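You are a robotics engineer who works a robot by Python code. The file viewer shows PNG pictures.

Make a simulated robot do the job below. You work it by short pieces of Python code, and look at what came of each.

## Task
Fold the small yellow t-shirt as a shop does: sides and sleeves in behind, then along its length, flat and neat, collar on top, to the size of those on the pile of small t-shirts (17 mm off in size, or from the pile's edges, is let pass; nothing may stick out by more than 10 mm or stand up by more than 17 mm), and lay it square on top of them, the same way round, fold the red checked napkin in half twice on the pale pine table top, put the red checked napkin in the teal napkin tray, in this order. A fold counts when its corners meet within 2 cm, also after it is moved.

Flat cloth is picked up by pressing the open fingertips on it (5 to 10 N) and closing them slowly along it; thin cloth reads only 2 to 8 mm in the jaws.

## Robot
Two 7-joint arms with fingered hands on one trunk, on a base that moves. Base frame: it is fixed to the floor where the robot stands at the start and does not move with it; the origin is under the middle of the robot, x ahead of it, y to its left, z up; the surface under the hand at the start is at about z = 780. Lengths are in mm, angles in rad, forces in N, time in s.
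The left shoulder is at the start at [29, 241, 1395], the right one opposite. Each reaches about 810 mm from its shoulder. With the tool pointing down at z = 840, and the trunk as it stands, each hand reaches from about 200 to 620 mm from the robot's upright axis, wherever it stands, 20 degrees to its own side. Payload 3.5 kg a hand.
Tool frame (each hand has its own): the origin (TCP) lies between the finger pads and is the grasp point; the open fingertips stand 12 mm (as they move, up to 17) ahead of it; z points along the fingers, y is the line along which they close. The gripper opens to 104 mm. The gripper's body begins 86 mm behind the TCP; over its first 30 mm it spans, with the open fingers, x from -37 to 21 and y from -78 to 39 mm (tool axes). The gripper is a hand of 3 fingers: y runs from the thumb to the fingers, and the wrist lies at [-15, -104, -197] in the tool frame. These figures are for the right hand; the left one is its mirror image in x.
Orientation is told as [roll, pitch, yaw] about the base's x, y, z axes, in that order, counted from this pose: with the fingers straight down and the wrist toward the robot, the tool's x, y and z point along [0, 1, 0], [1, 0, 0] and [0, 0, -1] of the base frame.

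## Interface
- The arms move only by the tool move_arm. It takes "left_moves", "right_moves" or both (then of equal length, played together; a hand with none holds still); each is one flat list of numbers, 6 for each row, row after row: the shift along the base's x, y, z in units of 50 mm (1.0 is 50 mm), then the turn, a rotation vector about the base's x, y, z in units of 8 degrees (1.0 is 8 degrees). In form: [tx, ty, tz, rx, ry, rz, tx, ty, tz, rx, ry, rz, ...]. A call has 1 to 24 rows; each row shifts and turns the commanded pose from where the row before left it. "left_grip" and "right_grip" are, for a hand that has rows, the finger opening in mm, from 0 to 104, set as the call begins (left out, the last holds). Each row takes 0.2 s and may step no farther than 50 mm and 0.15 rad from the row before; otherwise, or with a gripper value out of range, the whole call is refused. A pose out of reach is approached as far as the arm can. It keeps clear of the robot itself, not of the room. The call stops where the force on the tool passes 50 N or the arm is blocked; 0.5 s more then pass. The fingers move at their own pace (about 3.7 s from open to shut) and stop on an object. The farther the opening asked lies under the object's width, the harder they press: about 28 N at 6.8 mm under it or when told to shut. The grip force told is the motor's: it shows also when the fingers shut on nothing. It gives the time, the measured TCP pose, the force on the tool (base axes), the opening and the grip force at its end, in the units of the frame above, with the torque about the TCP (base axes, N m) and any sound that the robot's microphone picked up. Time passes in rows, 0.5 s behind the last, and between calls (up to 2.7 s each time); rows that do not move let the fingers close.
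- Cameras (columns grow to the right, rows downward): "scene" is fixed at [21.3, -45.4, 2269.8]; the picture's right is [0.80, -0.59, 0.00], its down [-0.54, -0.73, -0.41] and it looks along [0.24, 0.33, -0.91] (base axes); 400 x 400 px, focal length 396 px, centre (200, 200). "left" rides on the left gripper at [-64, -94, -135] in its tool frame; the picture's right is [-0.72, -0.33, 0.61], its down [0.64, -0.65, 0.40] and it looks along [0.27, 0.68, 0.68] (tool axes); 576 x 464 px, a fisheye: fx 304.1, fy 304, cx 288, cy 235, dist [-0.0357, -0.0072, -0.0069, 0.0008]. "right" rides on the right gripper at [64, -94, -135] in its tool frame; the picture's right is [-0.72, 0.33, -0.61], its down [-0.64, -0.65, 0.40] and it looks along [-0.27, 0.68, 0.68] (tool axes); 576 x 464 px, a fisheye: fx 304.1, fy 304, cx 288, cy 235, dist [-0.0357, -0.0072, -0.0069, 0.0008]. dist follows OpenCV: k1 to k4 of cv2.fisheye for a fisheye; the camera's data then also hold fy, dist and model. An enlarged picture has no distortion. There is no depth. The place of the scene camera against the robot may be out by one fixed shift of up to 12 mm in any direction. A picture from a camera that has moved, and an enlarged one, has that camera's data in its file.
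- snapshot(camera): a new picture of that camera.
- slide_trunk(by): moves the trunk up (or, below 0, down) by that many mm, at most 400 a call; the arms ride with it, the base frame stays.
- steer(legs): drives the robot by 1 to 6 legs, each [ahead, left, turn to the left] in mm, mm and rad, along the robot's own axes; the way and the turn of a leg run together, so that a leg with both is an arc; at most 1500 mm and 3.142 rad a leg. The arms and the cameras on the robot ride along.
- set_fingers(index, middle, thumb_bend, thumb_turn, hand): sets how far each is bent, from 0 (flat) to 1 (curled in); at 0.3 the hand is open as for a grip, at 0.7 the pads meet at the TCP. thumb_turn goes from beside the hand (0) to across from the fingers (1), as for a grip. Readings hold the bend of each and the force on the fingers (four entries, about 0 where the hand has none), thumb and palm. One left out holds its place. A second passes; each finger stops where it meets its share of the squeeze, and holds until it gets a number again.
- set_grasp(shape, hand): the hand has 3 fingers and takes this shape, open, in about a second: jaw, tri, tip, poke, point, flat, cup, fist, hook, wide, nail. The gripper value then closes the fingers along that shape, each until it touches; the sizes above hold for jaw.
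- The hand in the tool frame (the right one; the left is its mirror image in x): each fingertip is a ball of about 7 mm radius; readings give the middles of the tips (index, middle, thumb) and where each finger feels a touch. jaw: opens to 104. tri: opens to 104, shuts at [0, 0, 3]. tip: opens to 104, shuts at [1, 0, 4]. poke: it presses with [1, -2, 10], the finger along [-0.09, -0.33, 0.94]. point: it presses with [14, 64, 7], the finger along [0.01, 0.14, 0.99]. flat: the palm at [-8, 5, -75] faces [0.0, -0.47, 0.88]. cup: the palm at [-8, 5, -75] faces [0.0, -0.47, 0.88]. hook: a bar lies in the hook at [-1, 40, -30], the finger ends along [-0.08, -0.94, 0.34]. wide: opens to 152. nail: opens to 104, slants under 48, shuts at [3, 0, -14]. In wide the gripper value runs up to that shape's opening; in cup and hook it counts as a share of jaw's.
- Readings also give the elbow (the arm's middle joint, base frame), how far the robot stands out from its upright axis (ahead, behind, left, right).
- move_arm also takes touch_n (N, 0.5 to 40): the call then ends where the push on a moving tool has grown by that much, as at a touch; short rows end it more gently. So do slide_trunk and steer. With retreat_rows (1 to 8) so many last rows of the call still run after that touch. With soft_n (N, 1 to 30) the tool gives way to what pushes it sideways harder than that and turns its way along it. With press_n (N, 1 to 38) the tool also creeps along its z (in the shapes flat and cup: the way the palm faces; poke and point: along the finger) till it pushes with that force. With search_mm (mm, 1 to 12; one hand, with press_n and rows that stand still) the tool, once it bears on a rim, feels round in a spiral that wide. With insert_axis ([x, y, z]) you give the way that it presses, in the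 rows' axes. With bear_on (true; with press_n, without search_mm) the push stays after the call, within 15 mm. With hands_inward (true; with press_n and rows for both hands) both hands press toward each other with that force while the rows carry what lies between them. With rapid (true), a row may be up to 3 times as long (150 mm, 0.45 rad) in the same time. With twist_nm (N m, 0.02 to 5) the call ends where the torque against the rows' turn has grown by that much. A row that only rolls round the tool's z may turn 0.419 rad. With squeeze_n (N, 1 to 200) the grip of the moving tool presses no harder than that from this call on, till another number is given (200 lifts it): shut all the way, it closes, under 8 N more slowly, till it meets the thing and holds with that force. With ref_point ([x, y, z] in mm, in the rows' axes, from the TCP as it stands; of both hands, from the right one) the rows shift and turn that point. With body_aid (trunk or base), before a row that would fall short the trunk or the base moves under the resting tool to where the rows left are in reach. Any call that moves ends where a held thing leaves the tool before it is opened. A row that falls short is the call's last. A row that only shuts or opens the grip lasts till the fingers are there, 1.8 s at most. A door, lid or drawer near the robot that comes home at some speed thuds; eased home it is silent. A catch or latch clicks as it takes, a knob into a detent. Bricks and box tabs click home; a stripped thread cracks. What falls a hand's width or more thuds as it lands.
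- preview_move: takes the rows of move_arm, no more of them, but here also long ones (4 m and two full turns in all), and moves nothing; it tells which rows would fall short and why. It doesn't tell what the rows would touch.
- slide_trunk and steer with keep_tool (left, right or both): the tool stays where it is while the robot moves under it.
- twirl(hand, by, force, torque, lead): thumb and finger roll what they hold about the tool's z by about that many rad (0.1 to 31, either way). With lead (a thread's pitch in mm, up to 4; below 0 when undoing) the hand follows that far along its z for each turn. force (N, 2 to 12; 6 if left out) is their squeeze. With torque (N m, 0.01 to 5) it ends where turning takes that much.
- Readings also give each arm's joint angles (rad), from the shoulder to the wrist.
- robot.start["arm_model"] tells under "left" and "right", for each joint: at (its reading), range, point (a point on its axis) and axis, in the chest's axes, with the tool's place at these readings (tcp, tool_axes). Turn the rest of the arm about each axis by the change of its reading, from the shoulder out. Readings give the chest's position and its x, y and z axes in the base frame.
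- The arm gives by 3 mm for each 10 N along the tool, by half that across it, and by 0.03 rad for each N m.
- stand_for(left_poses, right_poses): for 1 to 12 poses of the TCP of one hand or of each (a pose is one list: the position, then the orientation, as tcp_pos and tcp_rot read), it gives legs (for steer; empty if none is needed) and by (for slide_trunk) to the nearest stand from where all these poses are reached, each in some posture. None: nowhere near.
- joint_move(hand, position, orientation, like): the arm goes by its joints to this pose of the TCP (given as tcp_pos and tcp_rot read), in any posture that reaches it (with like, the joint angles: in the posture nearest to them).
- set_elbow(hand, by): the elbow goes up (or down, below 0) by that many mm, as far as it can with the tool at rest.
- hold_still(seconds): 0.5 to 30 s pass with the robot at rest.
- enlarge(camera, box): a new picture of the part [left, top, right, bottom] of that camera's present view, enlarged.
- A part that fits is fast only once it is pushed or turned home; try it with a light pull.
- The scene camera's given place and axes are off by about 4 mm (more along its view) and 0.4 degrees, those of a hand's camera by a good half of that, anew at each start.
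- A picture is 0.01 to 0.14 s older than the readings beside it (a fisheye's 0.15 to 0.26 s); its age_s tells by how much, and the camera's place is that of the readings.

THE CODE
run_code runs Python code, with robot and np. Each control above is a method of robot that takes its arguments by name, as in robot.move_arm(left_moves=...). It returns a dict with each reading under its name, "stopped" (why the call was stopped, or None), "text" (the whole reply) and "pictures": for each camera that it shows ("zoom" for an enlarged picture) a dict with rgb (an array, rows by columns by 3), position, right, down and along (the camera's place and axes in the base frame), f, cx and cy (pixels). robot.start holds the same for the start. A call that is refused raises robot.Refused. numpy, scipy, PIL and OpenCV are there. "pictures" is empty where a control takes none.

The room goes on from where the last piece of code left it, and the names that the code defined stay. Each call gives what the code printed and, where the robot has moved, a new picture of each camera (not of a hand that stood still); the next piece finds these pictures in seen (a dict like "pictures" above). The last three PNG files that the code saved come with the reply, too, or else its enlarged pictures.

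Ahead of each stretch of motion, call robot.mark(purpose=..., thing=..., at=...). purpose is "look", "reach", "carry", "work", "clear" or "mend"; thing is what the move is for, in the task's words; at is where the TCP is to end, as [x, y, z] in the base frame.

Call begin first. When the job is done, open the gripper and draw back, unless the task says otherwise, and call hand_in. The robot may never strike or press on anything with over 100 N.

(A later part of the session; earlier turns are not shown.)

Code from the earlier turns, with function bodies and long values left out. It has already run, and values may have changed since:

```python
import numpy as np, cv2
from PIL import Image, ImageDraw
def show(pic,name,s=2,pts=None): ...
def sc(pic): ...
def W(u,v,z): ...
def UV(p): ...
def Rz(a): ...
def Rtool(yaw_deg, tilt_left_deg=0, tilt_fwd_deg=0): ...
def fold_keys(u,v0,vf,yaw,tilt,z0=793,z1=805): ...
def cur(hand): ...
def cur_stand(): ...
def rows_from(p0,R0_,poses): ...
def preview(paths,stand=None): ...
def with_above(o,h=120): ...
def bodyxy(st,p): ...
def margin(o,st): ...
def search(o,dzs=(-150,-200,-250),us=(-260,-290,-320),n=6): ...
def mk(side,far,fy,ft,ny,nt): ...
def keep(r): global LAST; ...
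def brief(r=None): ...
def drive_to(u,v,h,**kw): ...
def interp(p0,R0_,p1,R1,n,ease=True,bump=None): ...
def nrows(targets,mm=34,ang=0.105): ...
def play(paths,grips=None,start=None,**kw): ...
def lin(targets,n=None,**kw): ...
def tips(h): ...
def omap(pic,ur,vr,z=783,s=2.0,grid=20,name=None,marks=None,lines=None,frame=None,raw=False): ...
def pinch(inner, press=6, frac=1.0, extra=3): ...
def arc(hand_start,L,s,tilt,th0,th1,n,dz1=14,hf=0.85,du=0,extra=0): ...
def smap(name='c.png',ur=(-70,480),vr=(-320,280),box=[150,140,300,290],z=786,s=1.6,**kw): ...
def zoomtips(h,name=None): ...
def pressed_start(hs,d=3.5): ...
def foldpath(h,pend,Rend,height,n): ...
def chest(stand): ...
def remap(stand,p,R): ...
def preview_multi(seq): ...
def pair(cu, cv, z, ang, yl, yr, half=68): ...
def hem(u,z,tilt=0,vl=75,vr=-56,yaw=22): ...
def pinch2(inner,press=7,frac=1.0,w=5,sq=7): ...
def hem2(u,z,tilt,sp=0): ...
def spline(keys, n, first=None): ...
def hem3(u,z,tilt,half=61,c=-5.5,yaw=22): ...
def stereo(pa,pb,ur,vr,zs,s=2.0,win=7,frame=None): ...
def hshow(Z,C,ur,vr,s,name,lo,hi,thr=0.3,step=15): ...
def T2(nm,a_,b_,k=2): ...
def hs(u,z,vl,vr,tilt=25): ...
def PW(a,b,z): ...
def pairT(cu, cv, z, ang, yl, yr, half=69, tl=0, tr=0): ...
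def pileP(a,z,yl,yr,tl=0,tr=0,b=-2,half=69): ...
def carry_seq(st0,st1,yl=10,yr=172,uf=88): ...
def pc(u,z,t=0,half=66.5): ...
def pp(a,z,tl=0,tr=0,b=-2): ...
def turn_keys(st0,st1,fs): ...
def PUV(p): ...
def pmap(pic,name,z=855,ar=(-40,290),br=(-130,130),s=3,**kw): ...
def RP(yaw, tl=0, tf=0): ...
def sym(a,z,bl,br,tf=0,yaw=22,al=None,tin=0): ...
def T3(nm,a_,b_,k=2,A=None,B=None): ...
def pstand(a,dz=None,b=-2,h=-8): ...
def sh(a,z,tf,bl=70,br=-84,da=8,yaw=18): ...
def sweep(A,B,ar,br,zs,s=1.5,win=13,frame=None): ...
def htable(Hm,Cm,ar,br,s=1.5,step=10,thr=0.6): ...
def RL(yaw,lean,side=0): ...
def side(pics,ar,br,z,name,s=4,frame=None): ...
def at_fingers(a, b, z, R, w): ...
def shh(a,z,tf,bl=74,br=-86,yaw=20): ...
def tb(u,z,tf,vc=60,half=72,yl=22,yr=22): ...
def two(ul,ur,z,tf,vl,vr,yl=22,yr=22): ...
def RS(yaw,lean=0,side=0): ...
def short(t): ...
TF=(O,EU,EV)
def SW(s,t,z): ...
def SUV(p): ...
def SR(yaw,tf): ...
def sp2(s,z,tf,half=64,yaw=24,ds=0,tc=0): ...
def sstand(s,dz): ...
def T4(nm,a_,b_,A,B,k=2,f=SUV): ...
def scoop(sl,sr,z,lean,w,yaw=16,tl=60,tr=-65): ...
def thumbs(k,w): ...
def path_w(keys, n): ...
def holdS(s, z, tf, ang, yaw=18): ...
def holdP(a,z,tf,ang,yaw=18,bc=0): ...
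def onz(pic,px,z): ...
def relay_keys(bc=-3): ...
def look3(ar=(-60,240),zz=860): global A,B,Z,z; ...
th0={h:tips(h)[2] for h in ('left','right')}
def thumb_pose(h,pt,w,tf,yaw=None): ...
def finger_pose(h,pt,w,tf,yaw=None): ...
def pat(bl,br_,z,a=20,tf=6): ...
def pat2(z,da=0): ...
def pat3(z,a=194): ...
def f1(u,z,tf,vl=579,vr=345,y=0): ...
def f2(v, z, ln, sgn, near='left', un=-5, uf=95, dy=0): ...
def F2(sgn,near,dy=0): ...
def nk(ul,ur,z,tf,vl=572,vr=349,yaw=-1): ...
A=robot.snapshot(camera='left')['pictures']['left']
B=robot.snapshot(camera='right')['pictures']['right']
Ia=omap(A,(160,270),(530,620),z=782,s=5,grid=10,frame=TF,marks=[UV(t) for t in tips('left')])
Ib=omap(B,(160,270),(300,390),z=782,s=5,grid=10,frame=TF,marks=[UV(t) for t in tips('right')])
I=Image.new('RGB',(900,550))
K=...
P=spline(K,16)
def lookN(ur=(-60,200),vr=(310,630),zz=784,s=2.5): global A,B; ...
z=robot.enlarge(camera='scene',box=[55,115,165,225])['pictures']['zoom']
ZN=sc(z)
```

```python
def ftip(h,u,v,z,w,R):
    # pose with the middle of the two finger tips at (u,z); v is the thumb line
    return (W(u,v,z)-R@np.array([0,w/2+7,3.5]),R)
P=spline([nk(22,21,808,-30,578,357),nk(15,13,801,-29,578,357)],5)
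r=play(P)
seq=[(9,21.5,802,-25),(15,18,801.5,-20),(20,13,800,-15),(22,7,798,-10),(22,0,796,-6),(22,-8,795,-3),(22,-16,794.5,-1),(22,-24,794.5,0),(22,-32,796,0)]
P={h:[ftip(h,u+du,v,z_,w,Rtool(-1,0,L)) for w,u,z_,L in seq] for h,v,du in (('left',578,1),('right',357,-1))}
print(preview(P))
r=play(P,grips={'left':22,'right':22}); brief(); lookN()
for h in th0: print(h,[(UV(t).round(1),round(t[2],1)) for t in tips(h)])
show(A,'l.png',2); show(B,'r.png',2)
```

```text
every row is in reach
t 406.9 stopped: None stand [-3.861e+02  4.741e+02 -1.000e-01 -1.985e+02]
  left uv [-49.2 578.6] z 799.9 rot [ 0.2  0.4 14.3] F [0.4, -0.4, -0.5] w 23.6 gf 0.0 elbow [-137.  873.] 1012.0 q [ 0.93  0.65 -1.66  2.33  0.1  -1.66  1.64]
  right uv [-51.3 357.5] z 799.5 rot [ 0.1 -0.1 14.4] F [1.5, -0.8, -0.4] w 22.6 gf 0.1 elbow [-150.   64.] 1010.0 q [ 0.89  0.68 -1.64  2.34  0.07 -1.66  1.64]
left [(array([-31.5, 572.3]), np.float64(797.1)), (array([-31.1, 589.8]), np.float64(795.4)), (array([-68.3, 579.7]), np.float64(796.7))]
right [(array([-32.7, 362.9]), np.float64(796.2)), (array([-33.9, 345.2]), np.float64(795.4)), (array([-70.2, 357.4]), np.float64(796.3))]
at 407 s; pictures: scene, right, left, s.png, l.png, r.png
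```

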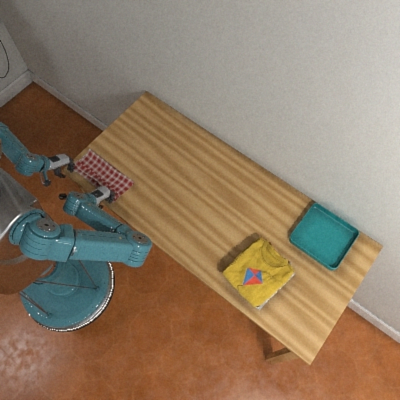

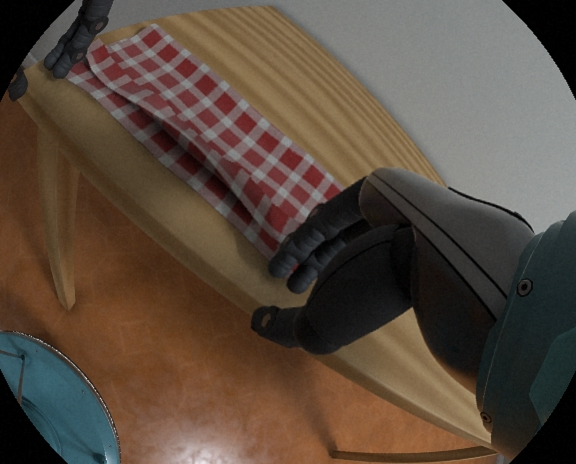

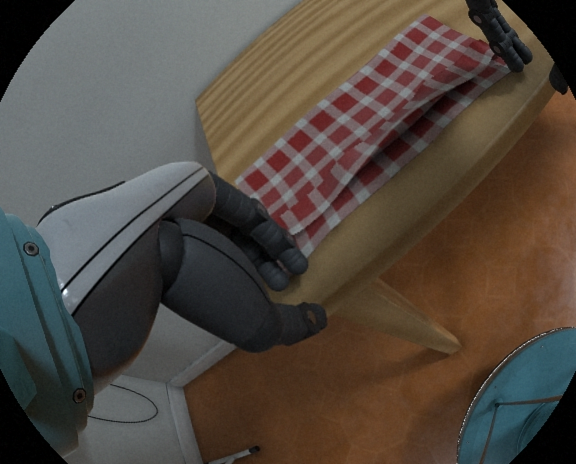

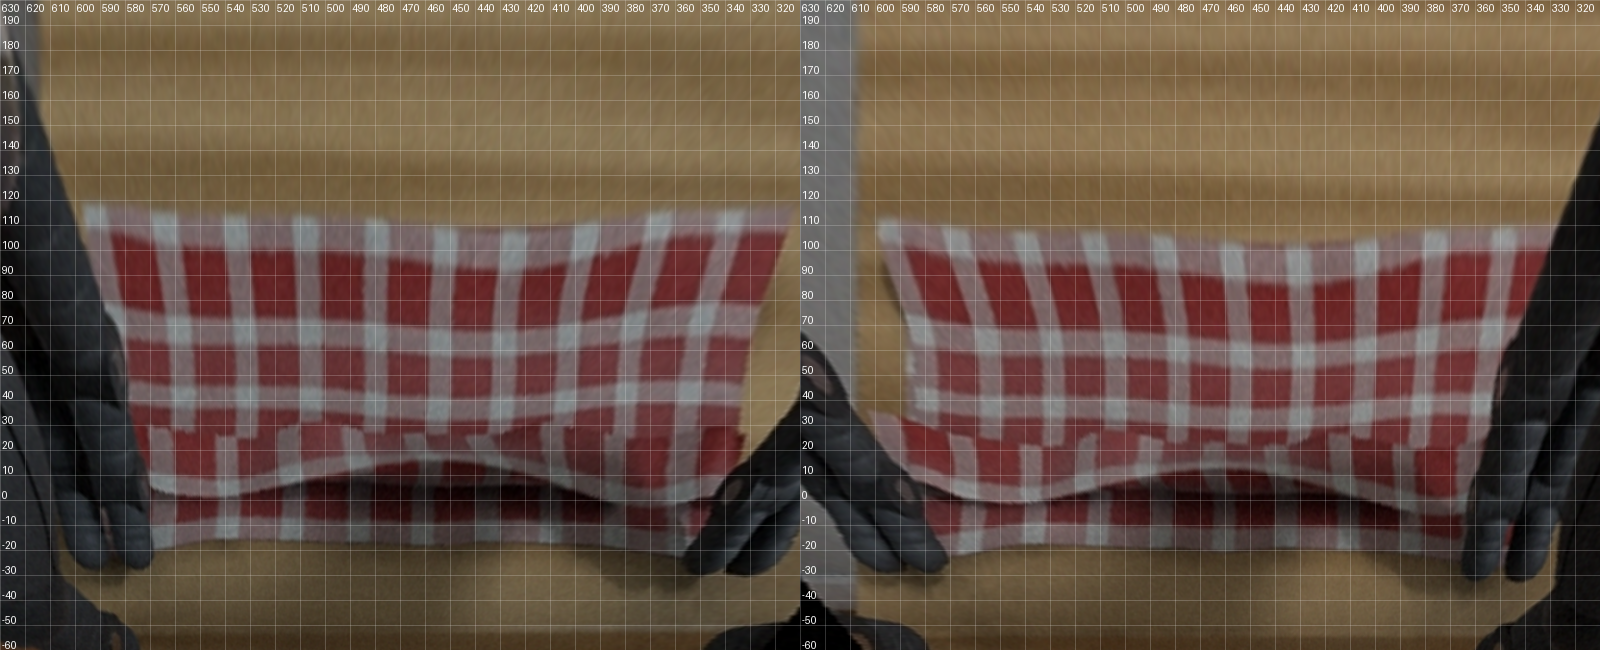

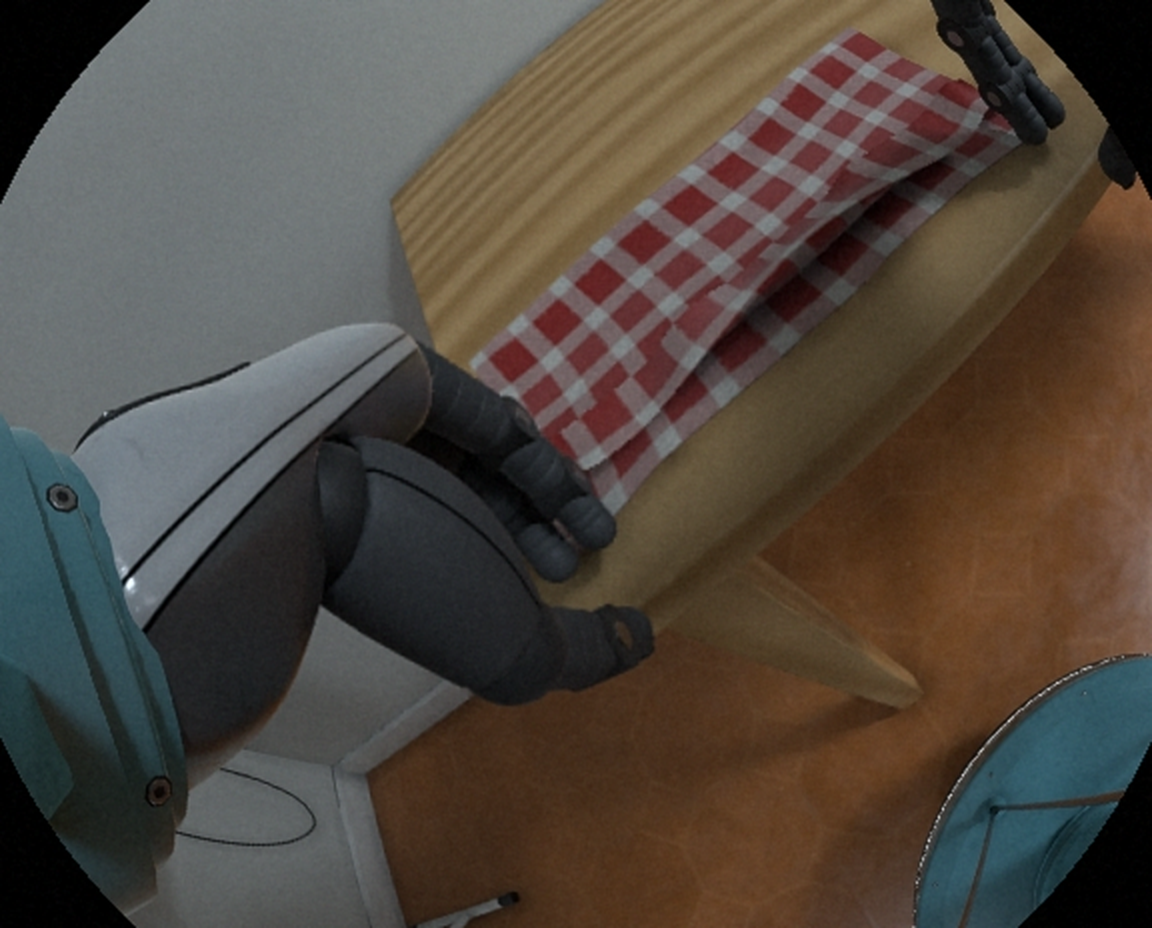

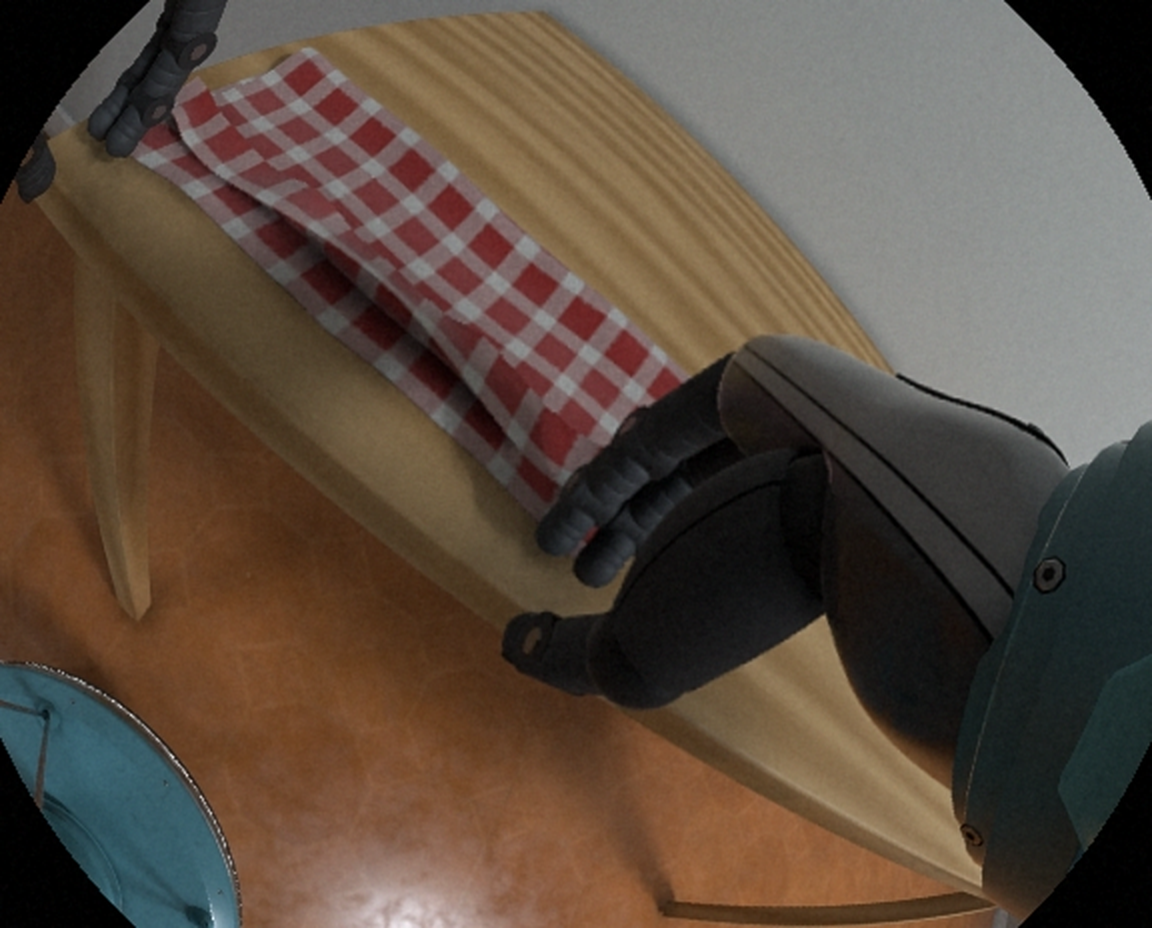

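```python
a1=robot.enlarge(camera='right',box=[50,10,170,130])['pictures']['zoom']; Image.fromarray(a1['rgb']).resize((900,900),Image.LANCZOS).save('a1.png')
a2=robot.enlarge(camera='left',box=[410,5,530,125])['pictures']['zoom']; Image.fromarray(a2['rgb']).resize((900,900),Image.LANCZOS).save('a2.png')
z=robot.enlarge(camera='scene',box=[65,140,145,220])['pictures']['zoom']; ZN=sc(z); omap(ZN,(-60,130),(310,630),z=786,s=4,grid=10,name='n.png')
Hm,Cm=sweep(A,B,(-30,120),(330,600),np.arange(778,815,1.0),s=2,win=16,frame=TF); htable(Hm,Cm,(-30,120),(330,600),s=2,thr=0.6)
```

```text
595  585  575  565  555  545  535  525  515  505  495  485  475  465  455  445  435  425  415  405  395  385  375  365  355  345  335
 115    .    .    .    .    .    .    .    .    .    .    .    .    .    .    .    .    .    .    .    .    .    .    .    .  813    .    .
 105  785    .    .    .    .    .    .    .    .    .    .    .    .    .    .    .    .    .    .    .    .    .    .    .    .    .    .
  95    .    .    .    .    .    .  790    .    .    .    .    .    .    .    .    .    .    .    .    .    .    .    .    .    .    .  778
  85  786  786  785  786  786  785  786  785  787  787    .  787    .    .  792    .    .    .    .  794    .    .    .    .    .    .    .
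  75    .    .    .    .    .    .    .    .    .  783    .  786  786  786  786  786  787  787  787  788  788  790  791  794  794    .    .
  65    .  788    .  778    .    .    .    .    .    .    .    .    .    .    .    .    .    .    .  786    .    .    .    .    .    .    .
  55    .  789    .    .  779    .  780  780    .  781    .  782  782    .  783    .    .    .    .    .    .    .  786    .  787  786    .
  45    .    .    .    .    .    .    .    .    .    .    .    .  783    .  783    .  785  785    .  786    .  787    .    .  789    .    .
  35    .    .    .    .    .    .    .    .    .    .    .    .    .    .    .    .    .    .    .  786    .    .    .    .  789    .  804
  25  786    .    .    .    .    .    .    .    .    .    .    .    .    .    .    .    .    .    .    .    .    .    .    .    .    .  802
  15    .    .    .  782    .  781  782  814    .  814  779    .    .    .    .    .    .    .    .    .    .    .    .    .  793  799  799
   5    .    .    .    .    .    .    .    .    .    .  781    .    .    .    .    .    .    .    .    .  792  790    .  794    .    .    .
  -5    .    .    .  794  796    .    .  813    .    .    .  782    .    .    .    .    .    .    .    .    .    .    .    .    .    .    .
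 -15    .    .    .    .  800  806    .    .    .    .    .    .    .    .    .    .    .  810  808  805    .    .  812    .    .    .    .
 -25  795    .    .    .    .  809  814    .    .    .    .    .    .    .    .    .    .    .  810  812    .    .    .    .    .    .    .
at 407 s; pictures: a1.png, a2.png, n.png
```

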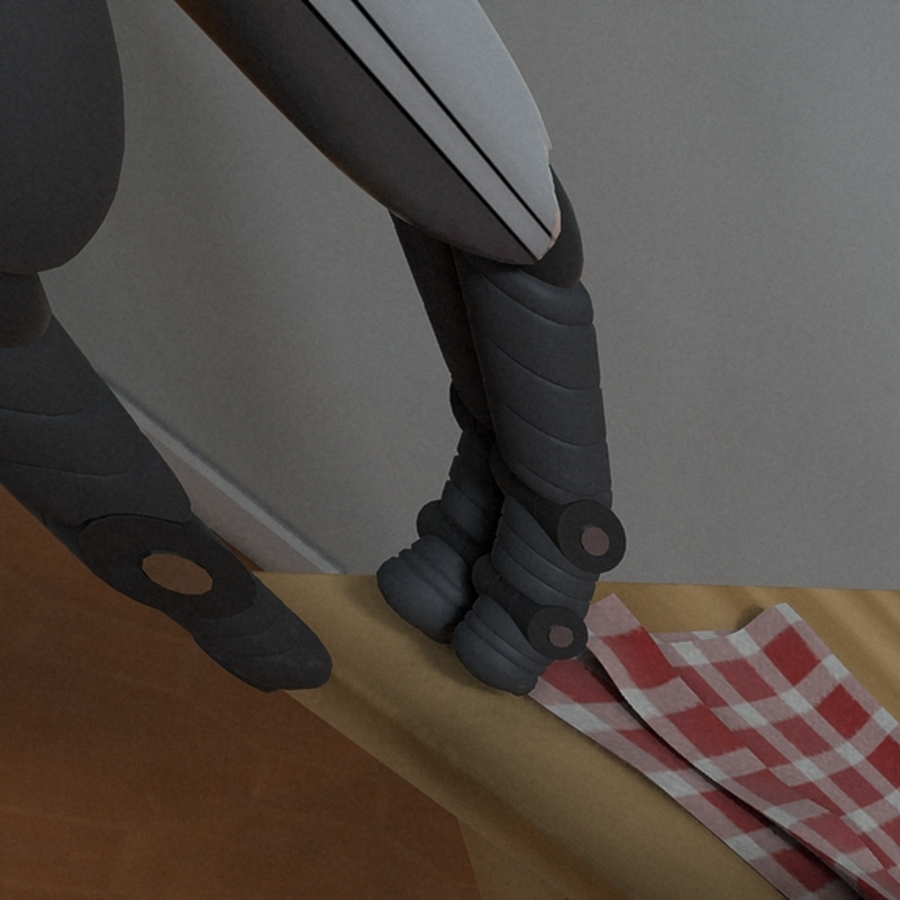

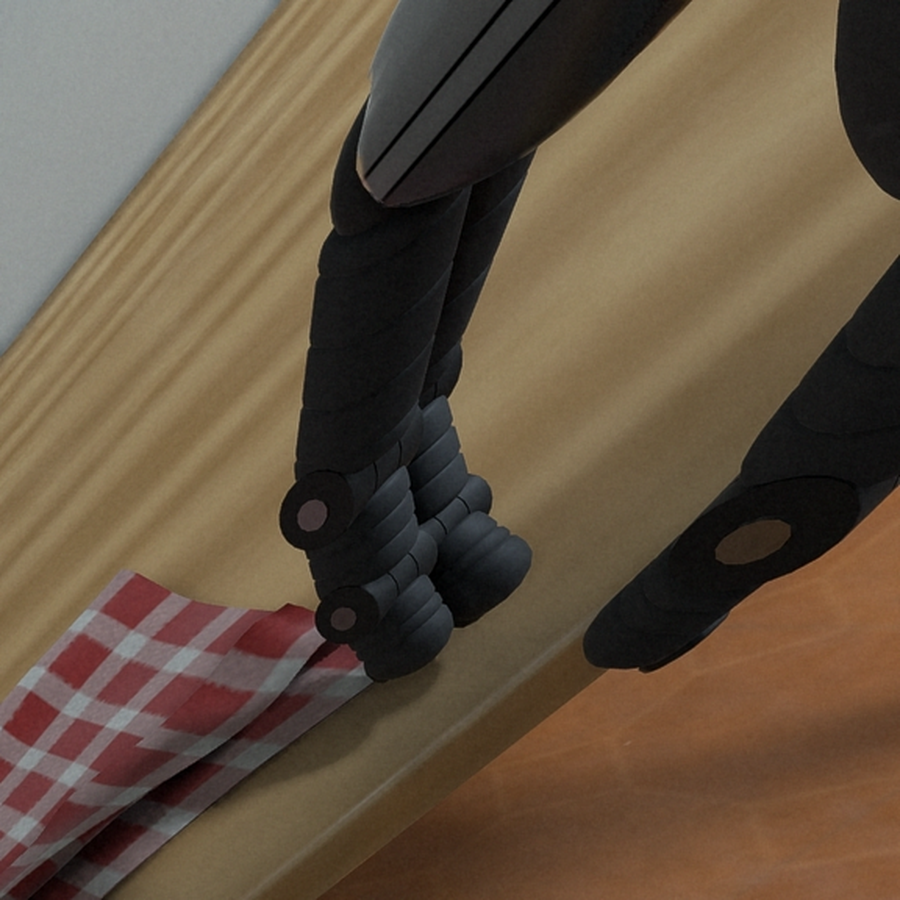

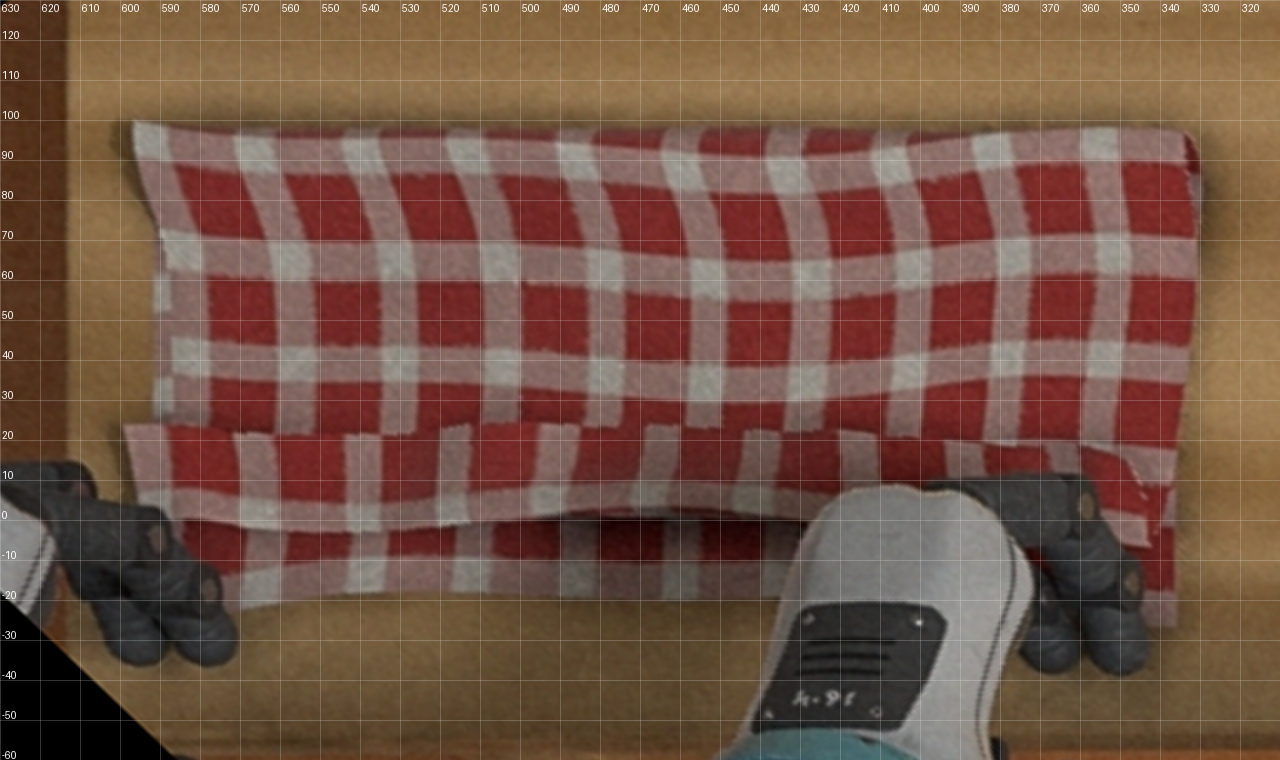

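```python
robot.mark(purpose="mend", thing="red checked napkin", at=[float(x) for x in W(-38,578,800)])
def fk2(u,z_,L,w=40,vl=577,vr=357,du=1.5): return {h:ftip(h,u+d,v,z_,w,Rtool(-1,0,L)) for h,v,d in (('left',vl,du),('right',vr,-du))}
P1=spline([fk2(-22,818,3),fk2(15,826,7),fk2(41,812,10),fk2(42,794,10)],10)
us=[(36,792),(28,791.5),(20,791.5),(12,791.5),(4,791.5),(-4,791.5),(-12,791.5)]
P={h:P1[h]+[fk2(u,z_,10)[h] for u,z_ in us] for h in P1}
print(preview(P))
r=play(P,grips={'left':40,'right':40}); brief(); lookN()
for h in th0: print(h,[(UV(t).round(1),round(t[2],1)) for t in tips(h)])
show(A,'l.png',2); show(B,'r.png',2)
```

```text
every row is in reach
t 410.8 stopped: None stand [-3.861e+02  4.741e+02 -1.000e-01 -1.979e+02]
  left uv [-36.2 577.6] z 799.3 rot [-0.2  9.9 13.9] F [0.4, 0.0, 0.5] w 40.3 gf 0.1 elbow [-127.  874.] 1024.0 q [ 0.97  0.65 -1.54  2.24  0.38 -1.58  1.54]
  right uv [-39.4 356.5] z 799.9 rot [-0.3 10.  13.9] F [2.0, 0.4, -0.4] w 39.8 gf 0.0 elbow [-138.   66.] 1021.0 q [ 0.94  0.68 -1.51  2.26  0.37 -1.61  1.54]
left [(array([-10.9, 570.3]), np.float64(791.9)), (array([-10.6, 587.1]), np.float64(790.4)), (array([-63.5, 578.3]), np.float64(801.2))]
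right [(array([-13.5, 362.3]), np.float64(790.5)), (array([-13.9, 344.9]), np.float64(791.5)), (array([-67.8, 357.7]), np.float64(802.1))]
at 411 s; pictures: scene, right, left, s.png, l.png, r.png
```

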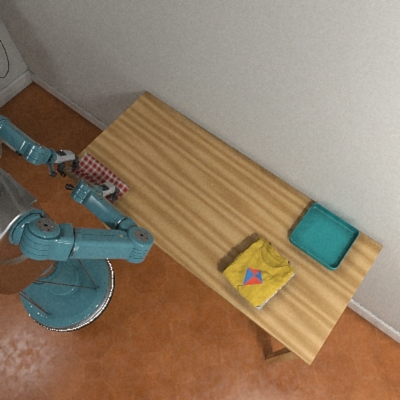

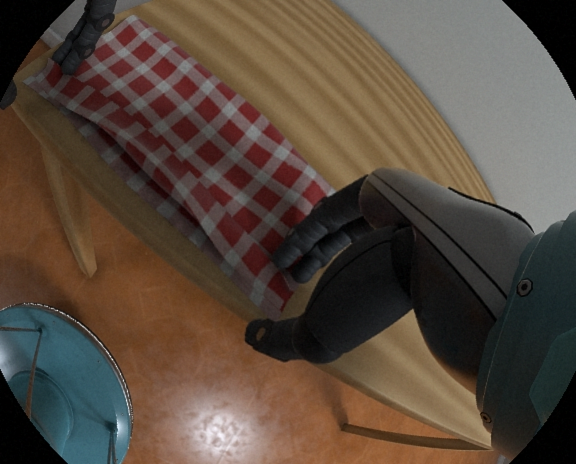

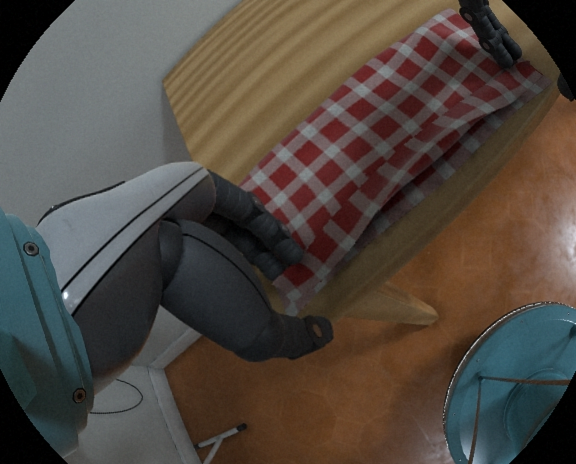

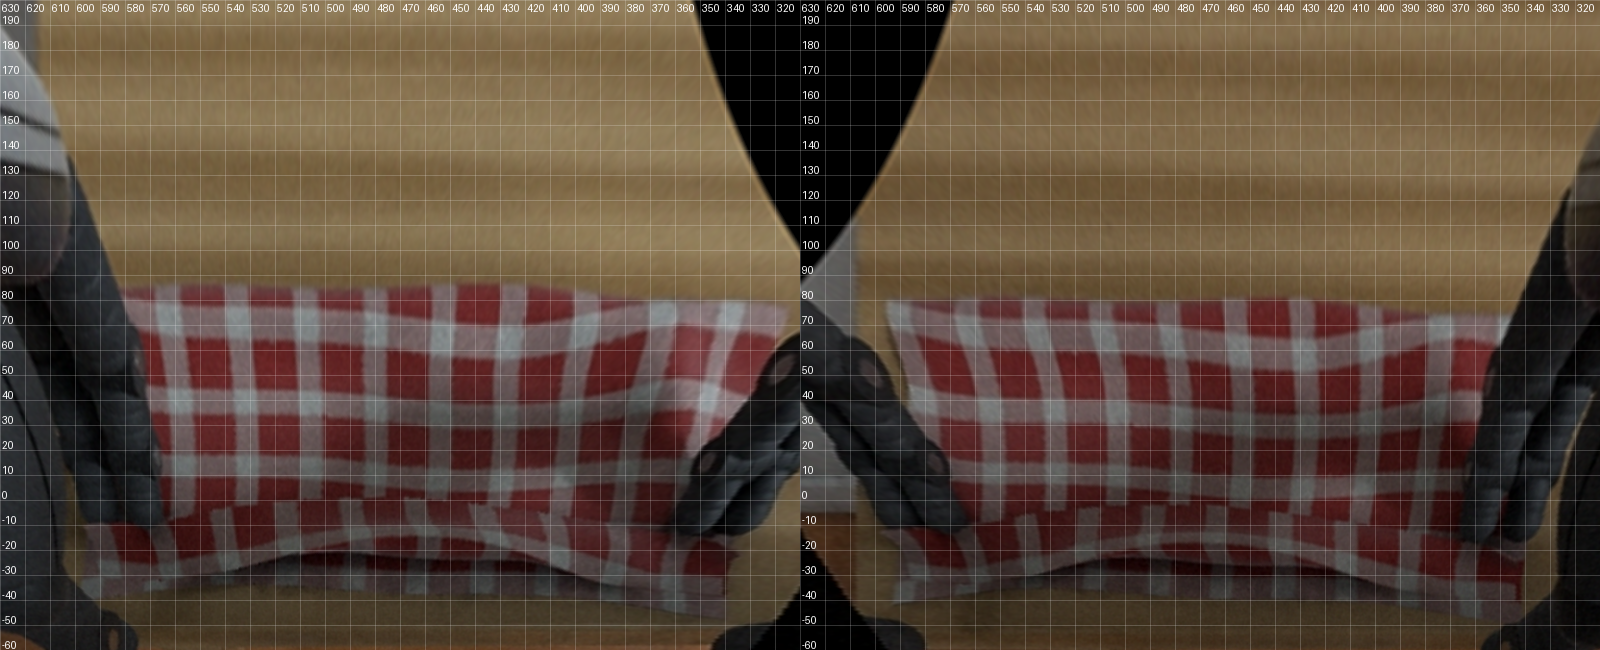

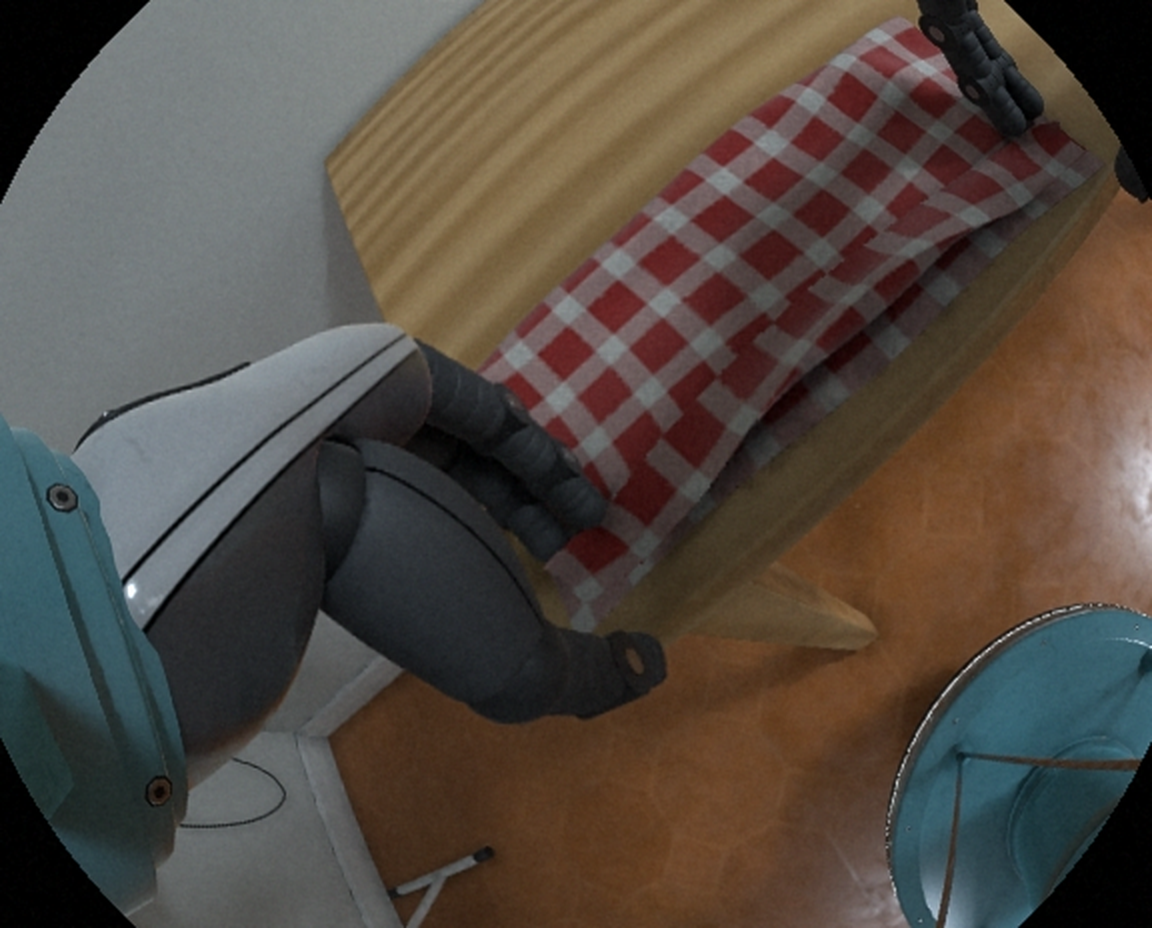

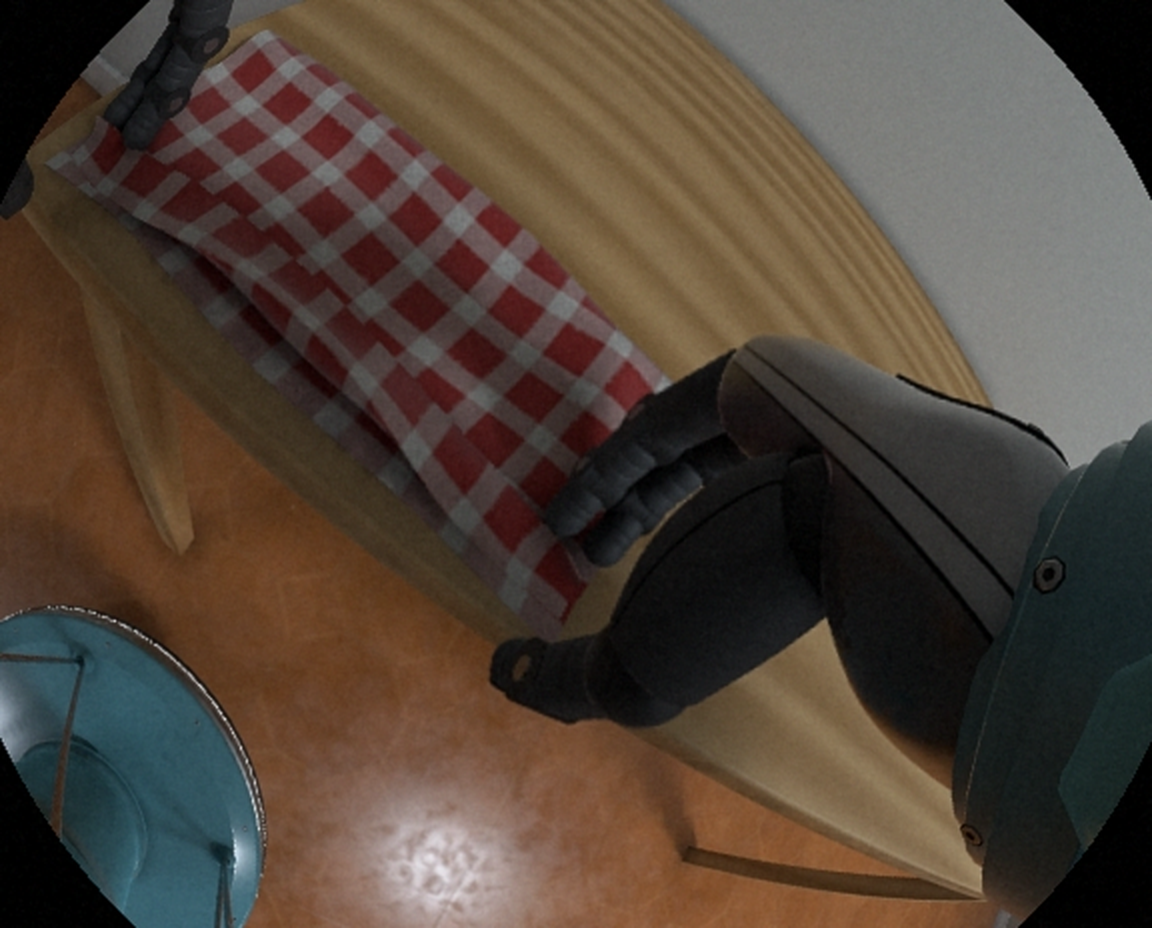

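```python
za=robot.enlarge(camera='left',box=[260,100,460,320])['pictures']['zoom']; zb=robot.enlarge(camera='right',box=[116,120,316,330])['pictures']['zoom']
z=robot.enlarge(camera='scene',box=[65,140,145,220])['pictures']['zoom']; ZN=sc(z); omap(ZN,(-70,110),(310,630),z=784,s=4,grid=10,name='n.png')
omap(za,(-70,40),(470,620),z=782,s=7,grid=10,name='a1.png',frame=TF); omap(zb,(-70,40),(320,470),z=782,s=7,grid=10,name='a2.png',frame=TF)
print(za['position'],UV(za['position']),UV(zb['position']))
```

```text
[ 20.1 836.1 949.2] [-107.61352614  514.39449744] [-107.63017109  423.35549633]
at 411 s; pictures: n.png, a1.png, a2.png
```

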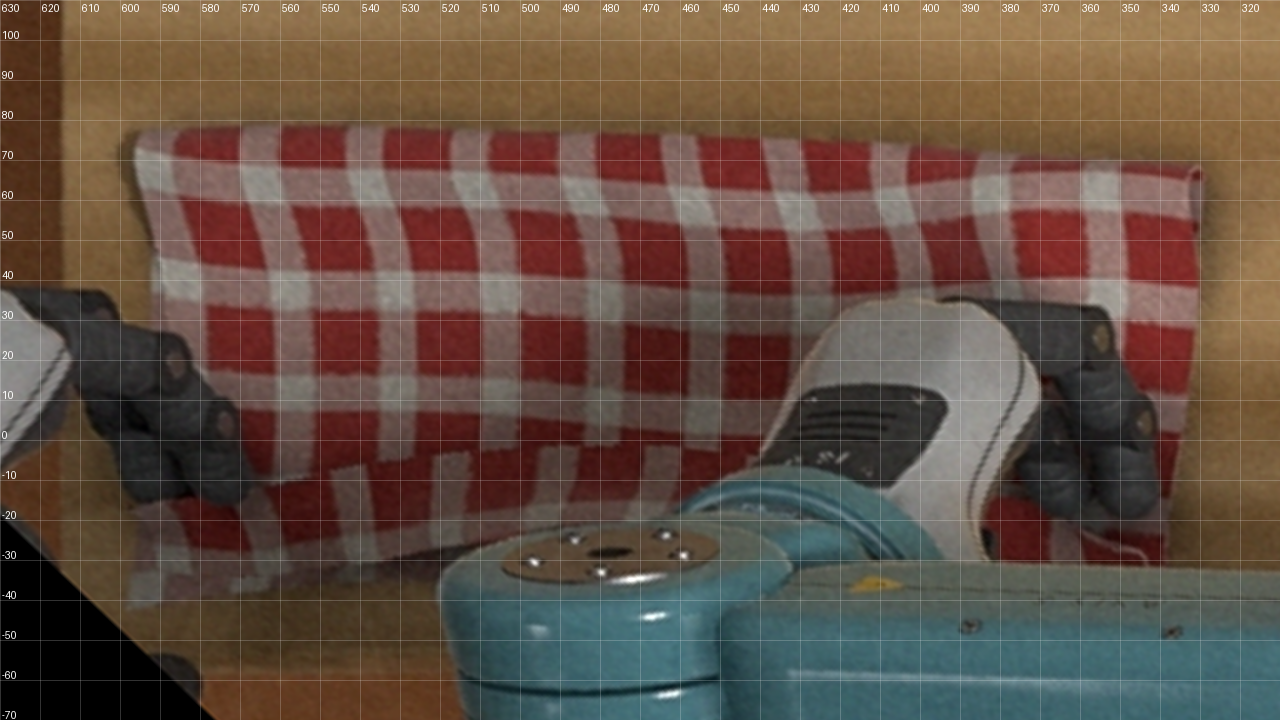

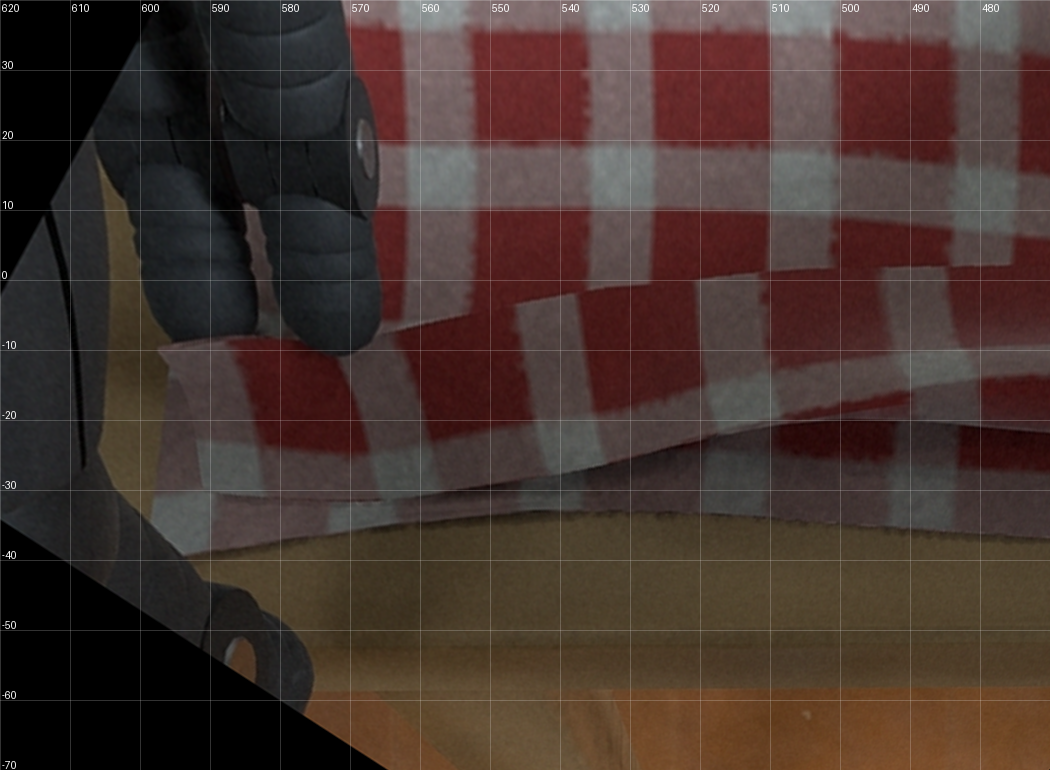

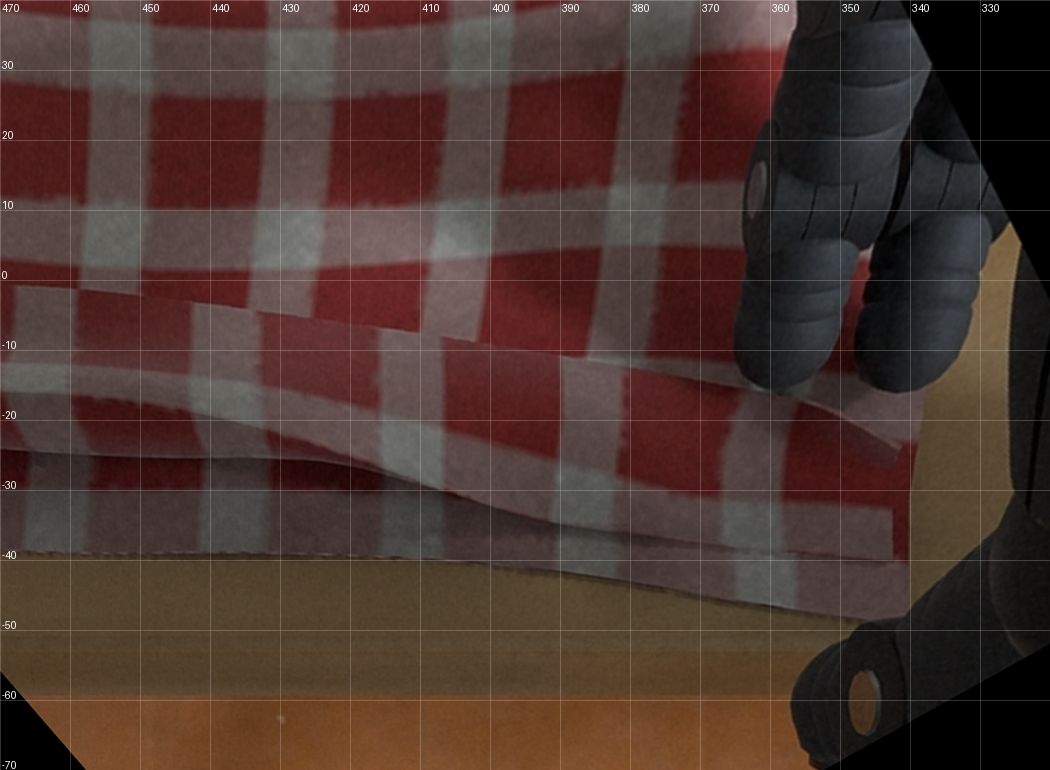

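```python
def tpose(u,v,z,w,R): return (W(u,v,z)-R@np.array([0,-(w/2+7.5),3]),R)
Rm=Rtool(9,0,0)
pr=[(cur('right')[0]+np.array([0,0,22]),cur('right')[1]),tpose(-52,410,830,60,Rtool(5,0,4)),tpose(-42,458,812,70,Rm),tpose(-40,460,795,70,Rm)]
pl=[(cur('left')[0]+np.array([0,0,22]),cur('left')[1]),(W(-15,582,845),Rtool(-5,0,6)),(W(10,588,868),Rtool(-8,0,3)),(W(14,590,872),Rtool(-8,0,2))]
P=spline([{'left':a,'right':b} for a,b in zip(pl,pr)],12); t=preview(P); print(t)
if 'every row' in t:
    r=play(P,grips={'left':14,'right':70}); brief(); lookN(ur=(-70,110))
    for h in th0: print(h,[(UV(t).round(1),round(t[2],1)) for t in tips(h)])
    zb=robot.enlarge(camera='right',box=[140,250,300,410])['pictures']['zoom']
    omap(zb,(-70,20),(420,530),z=782,s=8,grid=10,name='a2.png',frame=TF,marks=[UV(t) for t in tips('right')])
```

```text
every row is in reach
t 413.7 stopped: None stand [-3.862e+02  4.741e+02 -1.000e-01 -1.976e+02]
  left uv [ 13.5 589.5] z 872.4 rot [-0.2  2.1  7.2] F [-0.4, -0.2, -0.2] w 14.8 gf 0.0 elbow [-114.  896.] 1066.0 q [ 1.13  0.74 -1.46  2.32  0.47 -1.53  1.39]
  right uv [  1.8 467. ] z 797.6 rot [-0.3  0.1 24.2] F [0.9, -0.4, 0.2] w 67.3 gf 0.1 elbow [-98. 156.] 1004.0 q [ 1.    0.35 -1.6   2.    0.21 -1.56  1.48]
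left [(array([ 25.9, 582.7]), np.float64(868.4)), (array([ 28.7, 598.6]), np.float64(869.2)), (array([ -1.3, 591.7]), np.float64(869.8))]
right [(array([ 42.6, 480. ]), np.float64(792.9)), (array([ 44.9, 463.4]), np.float64(793.1)), (array([-40.4, 460. ]), np.float64(794.5))]
at 414 s; pictures: scene, right, left, s.png, a2.png
```

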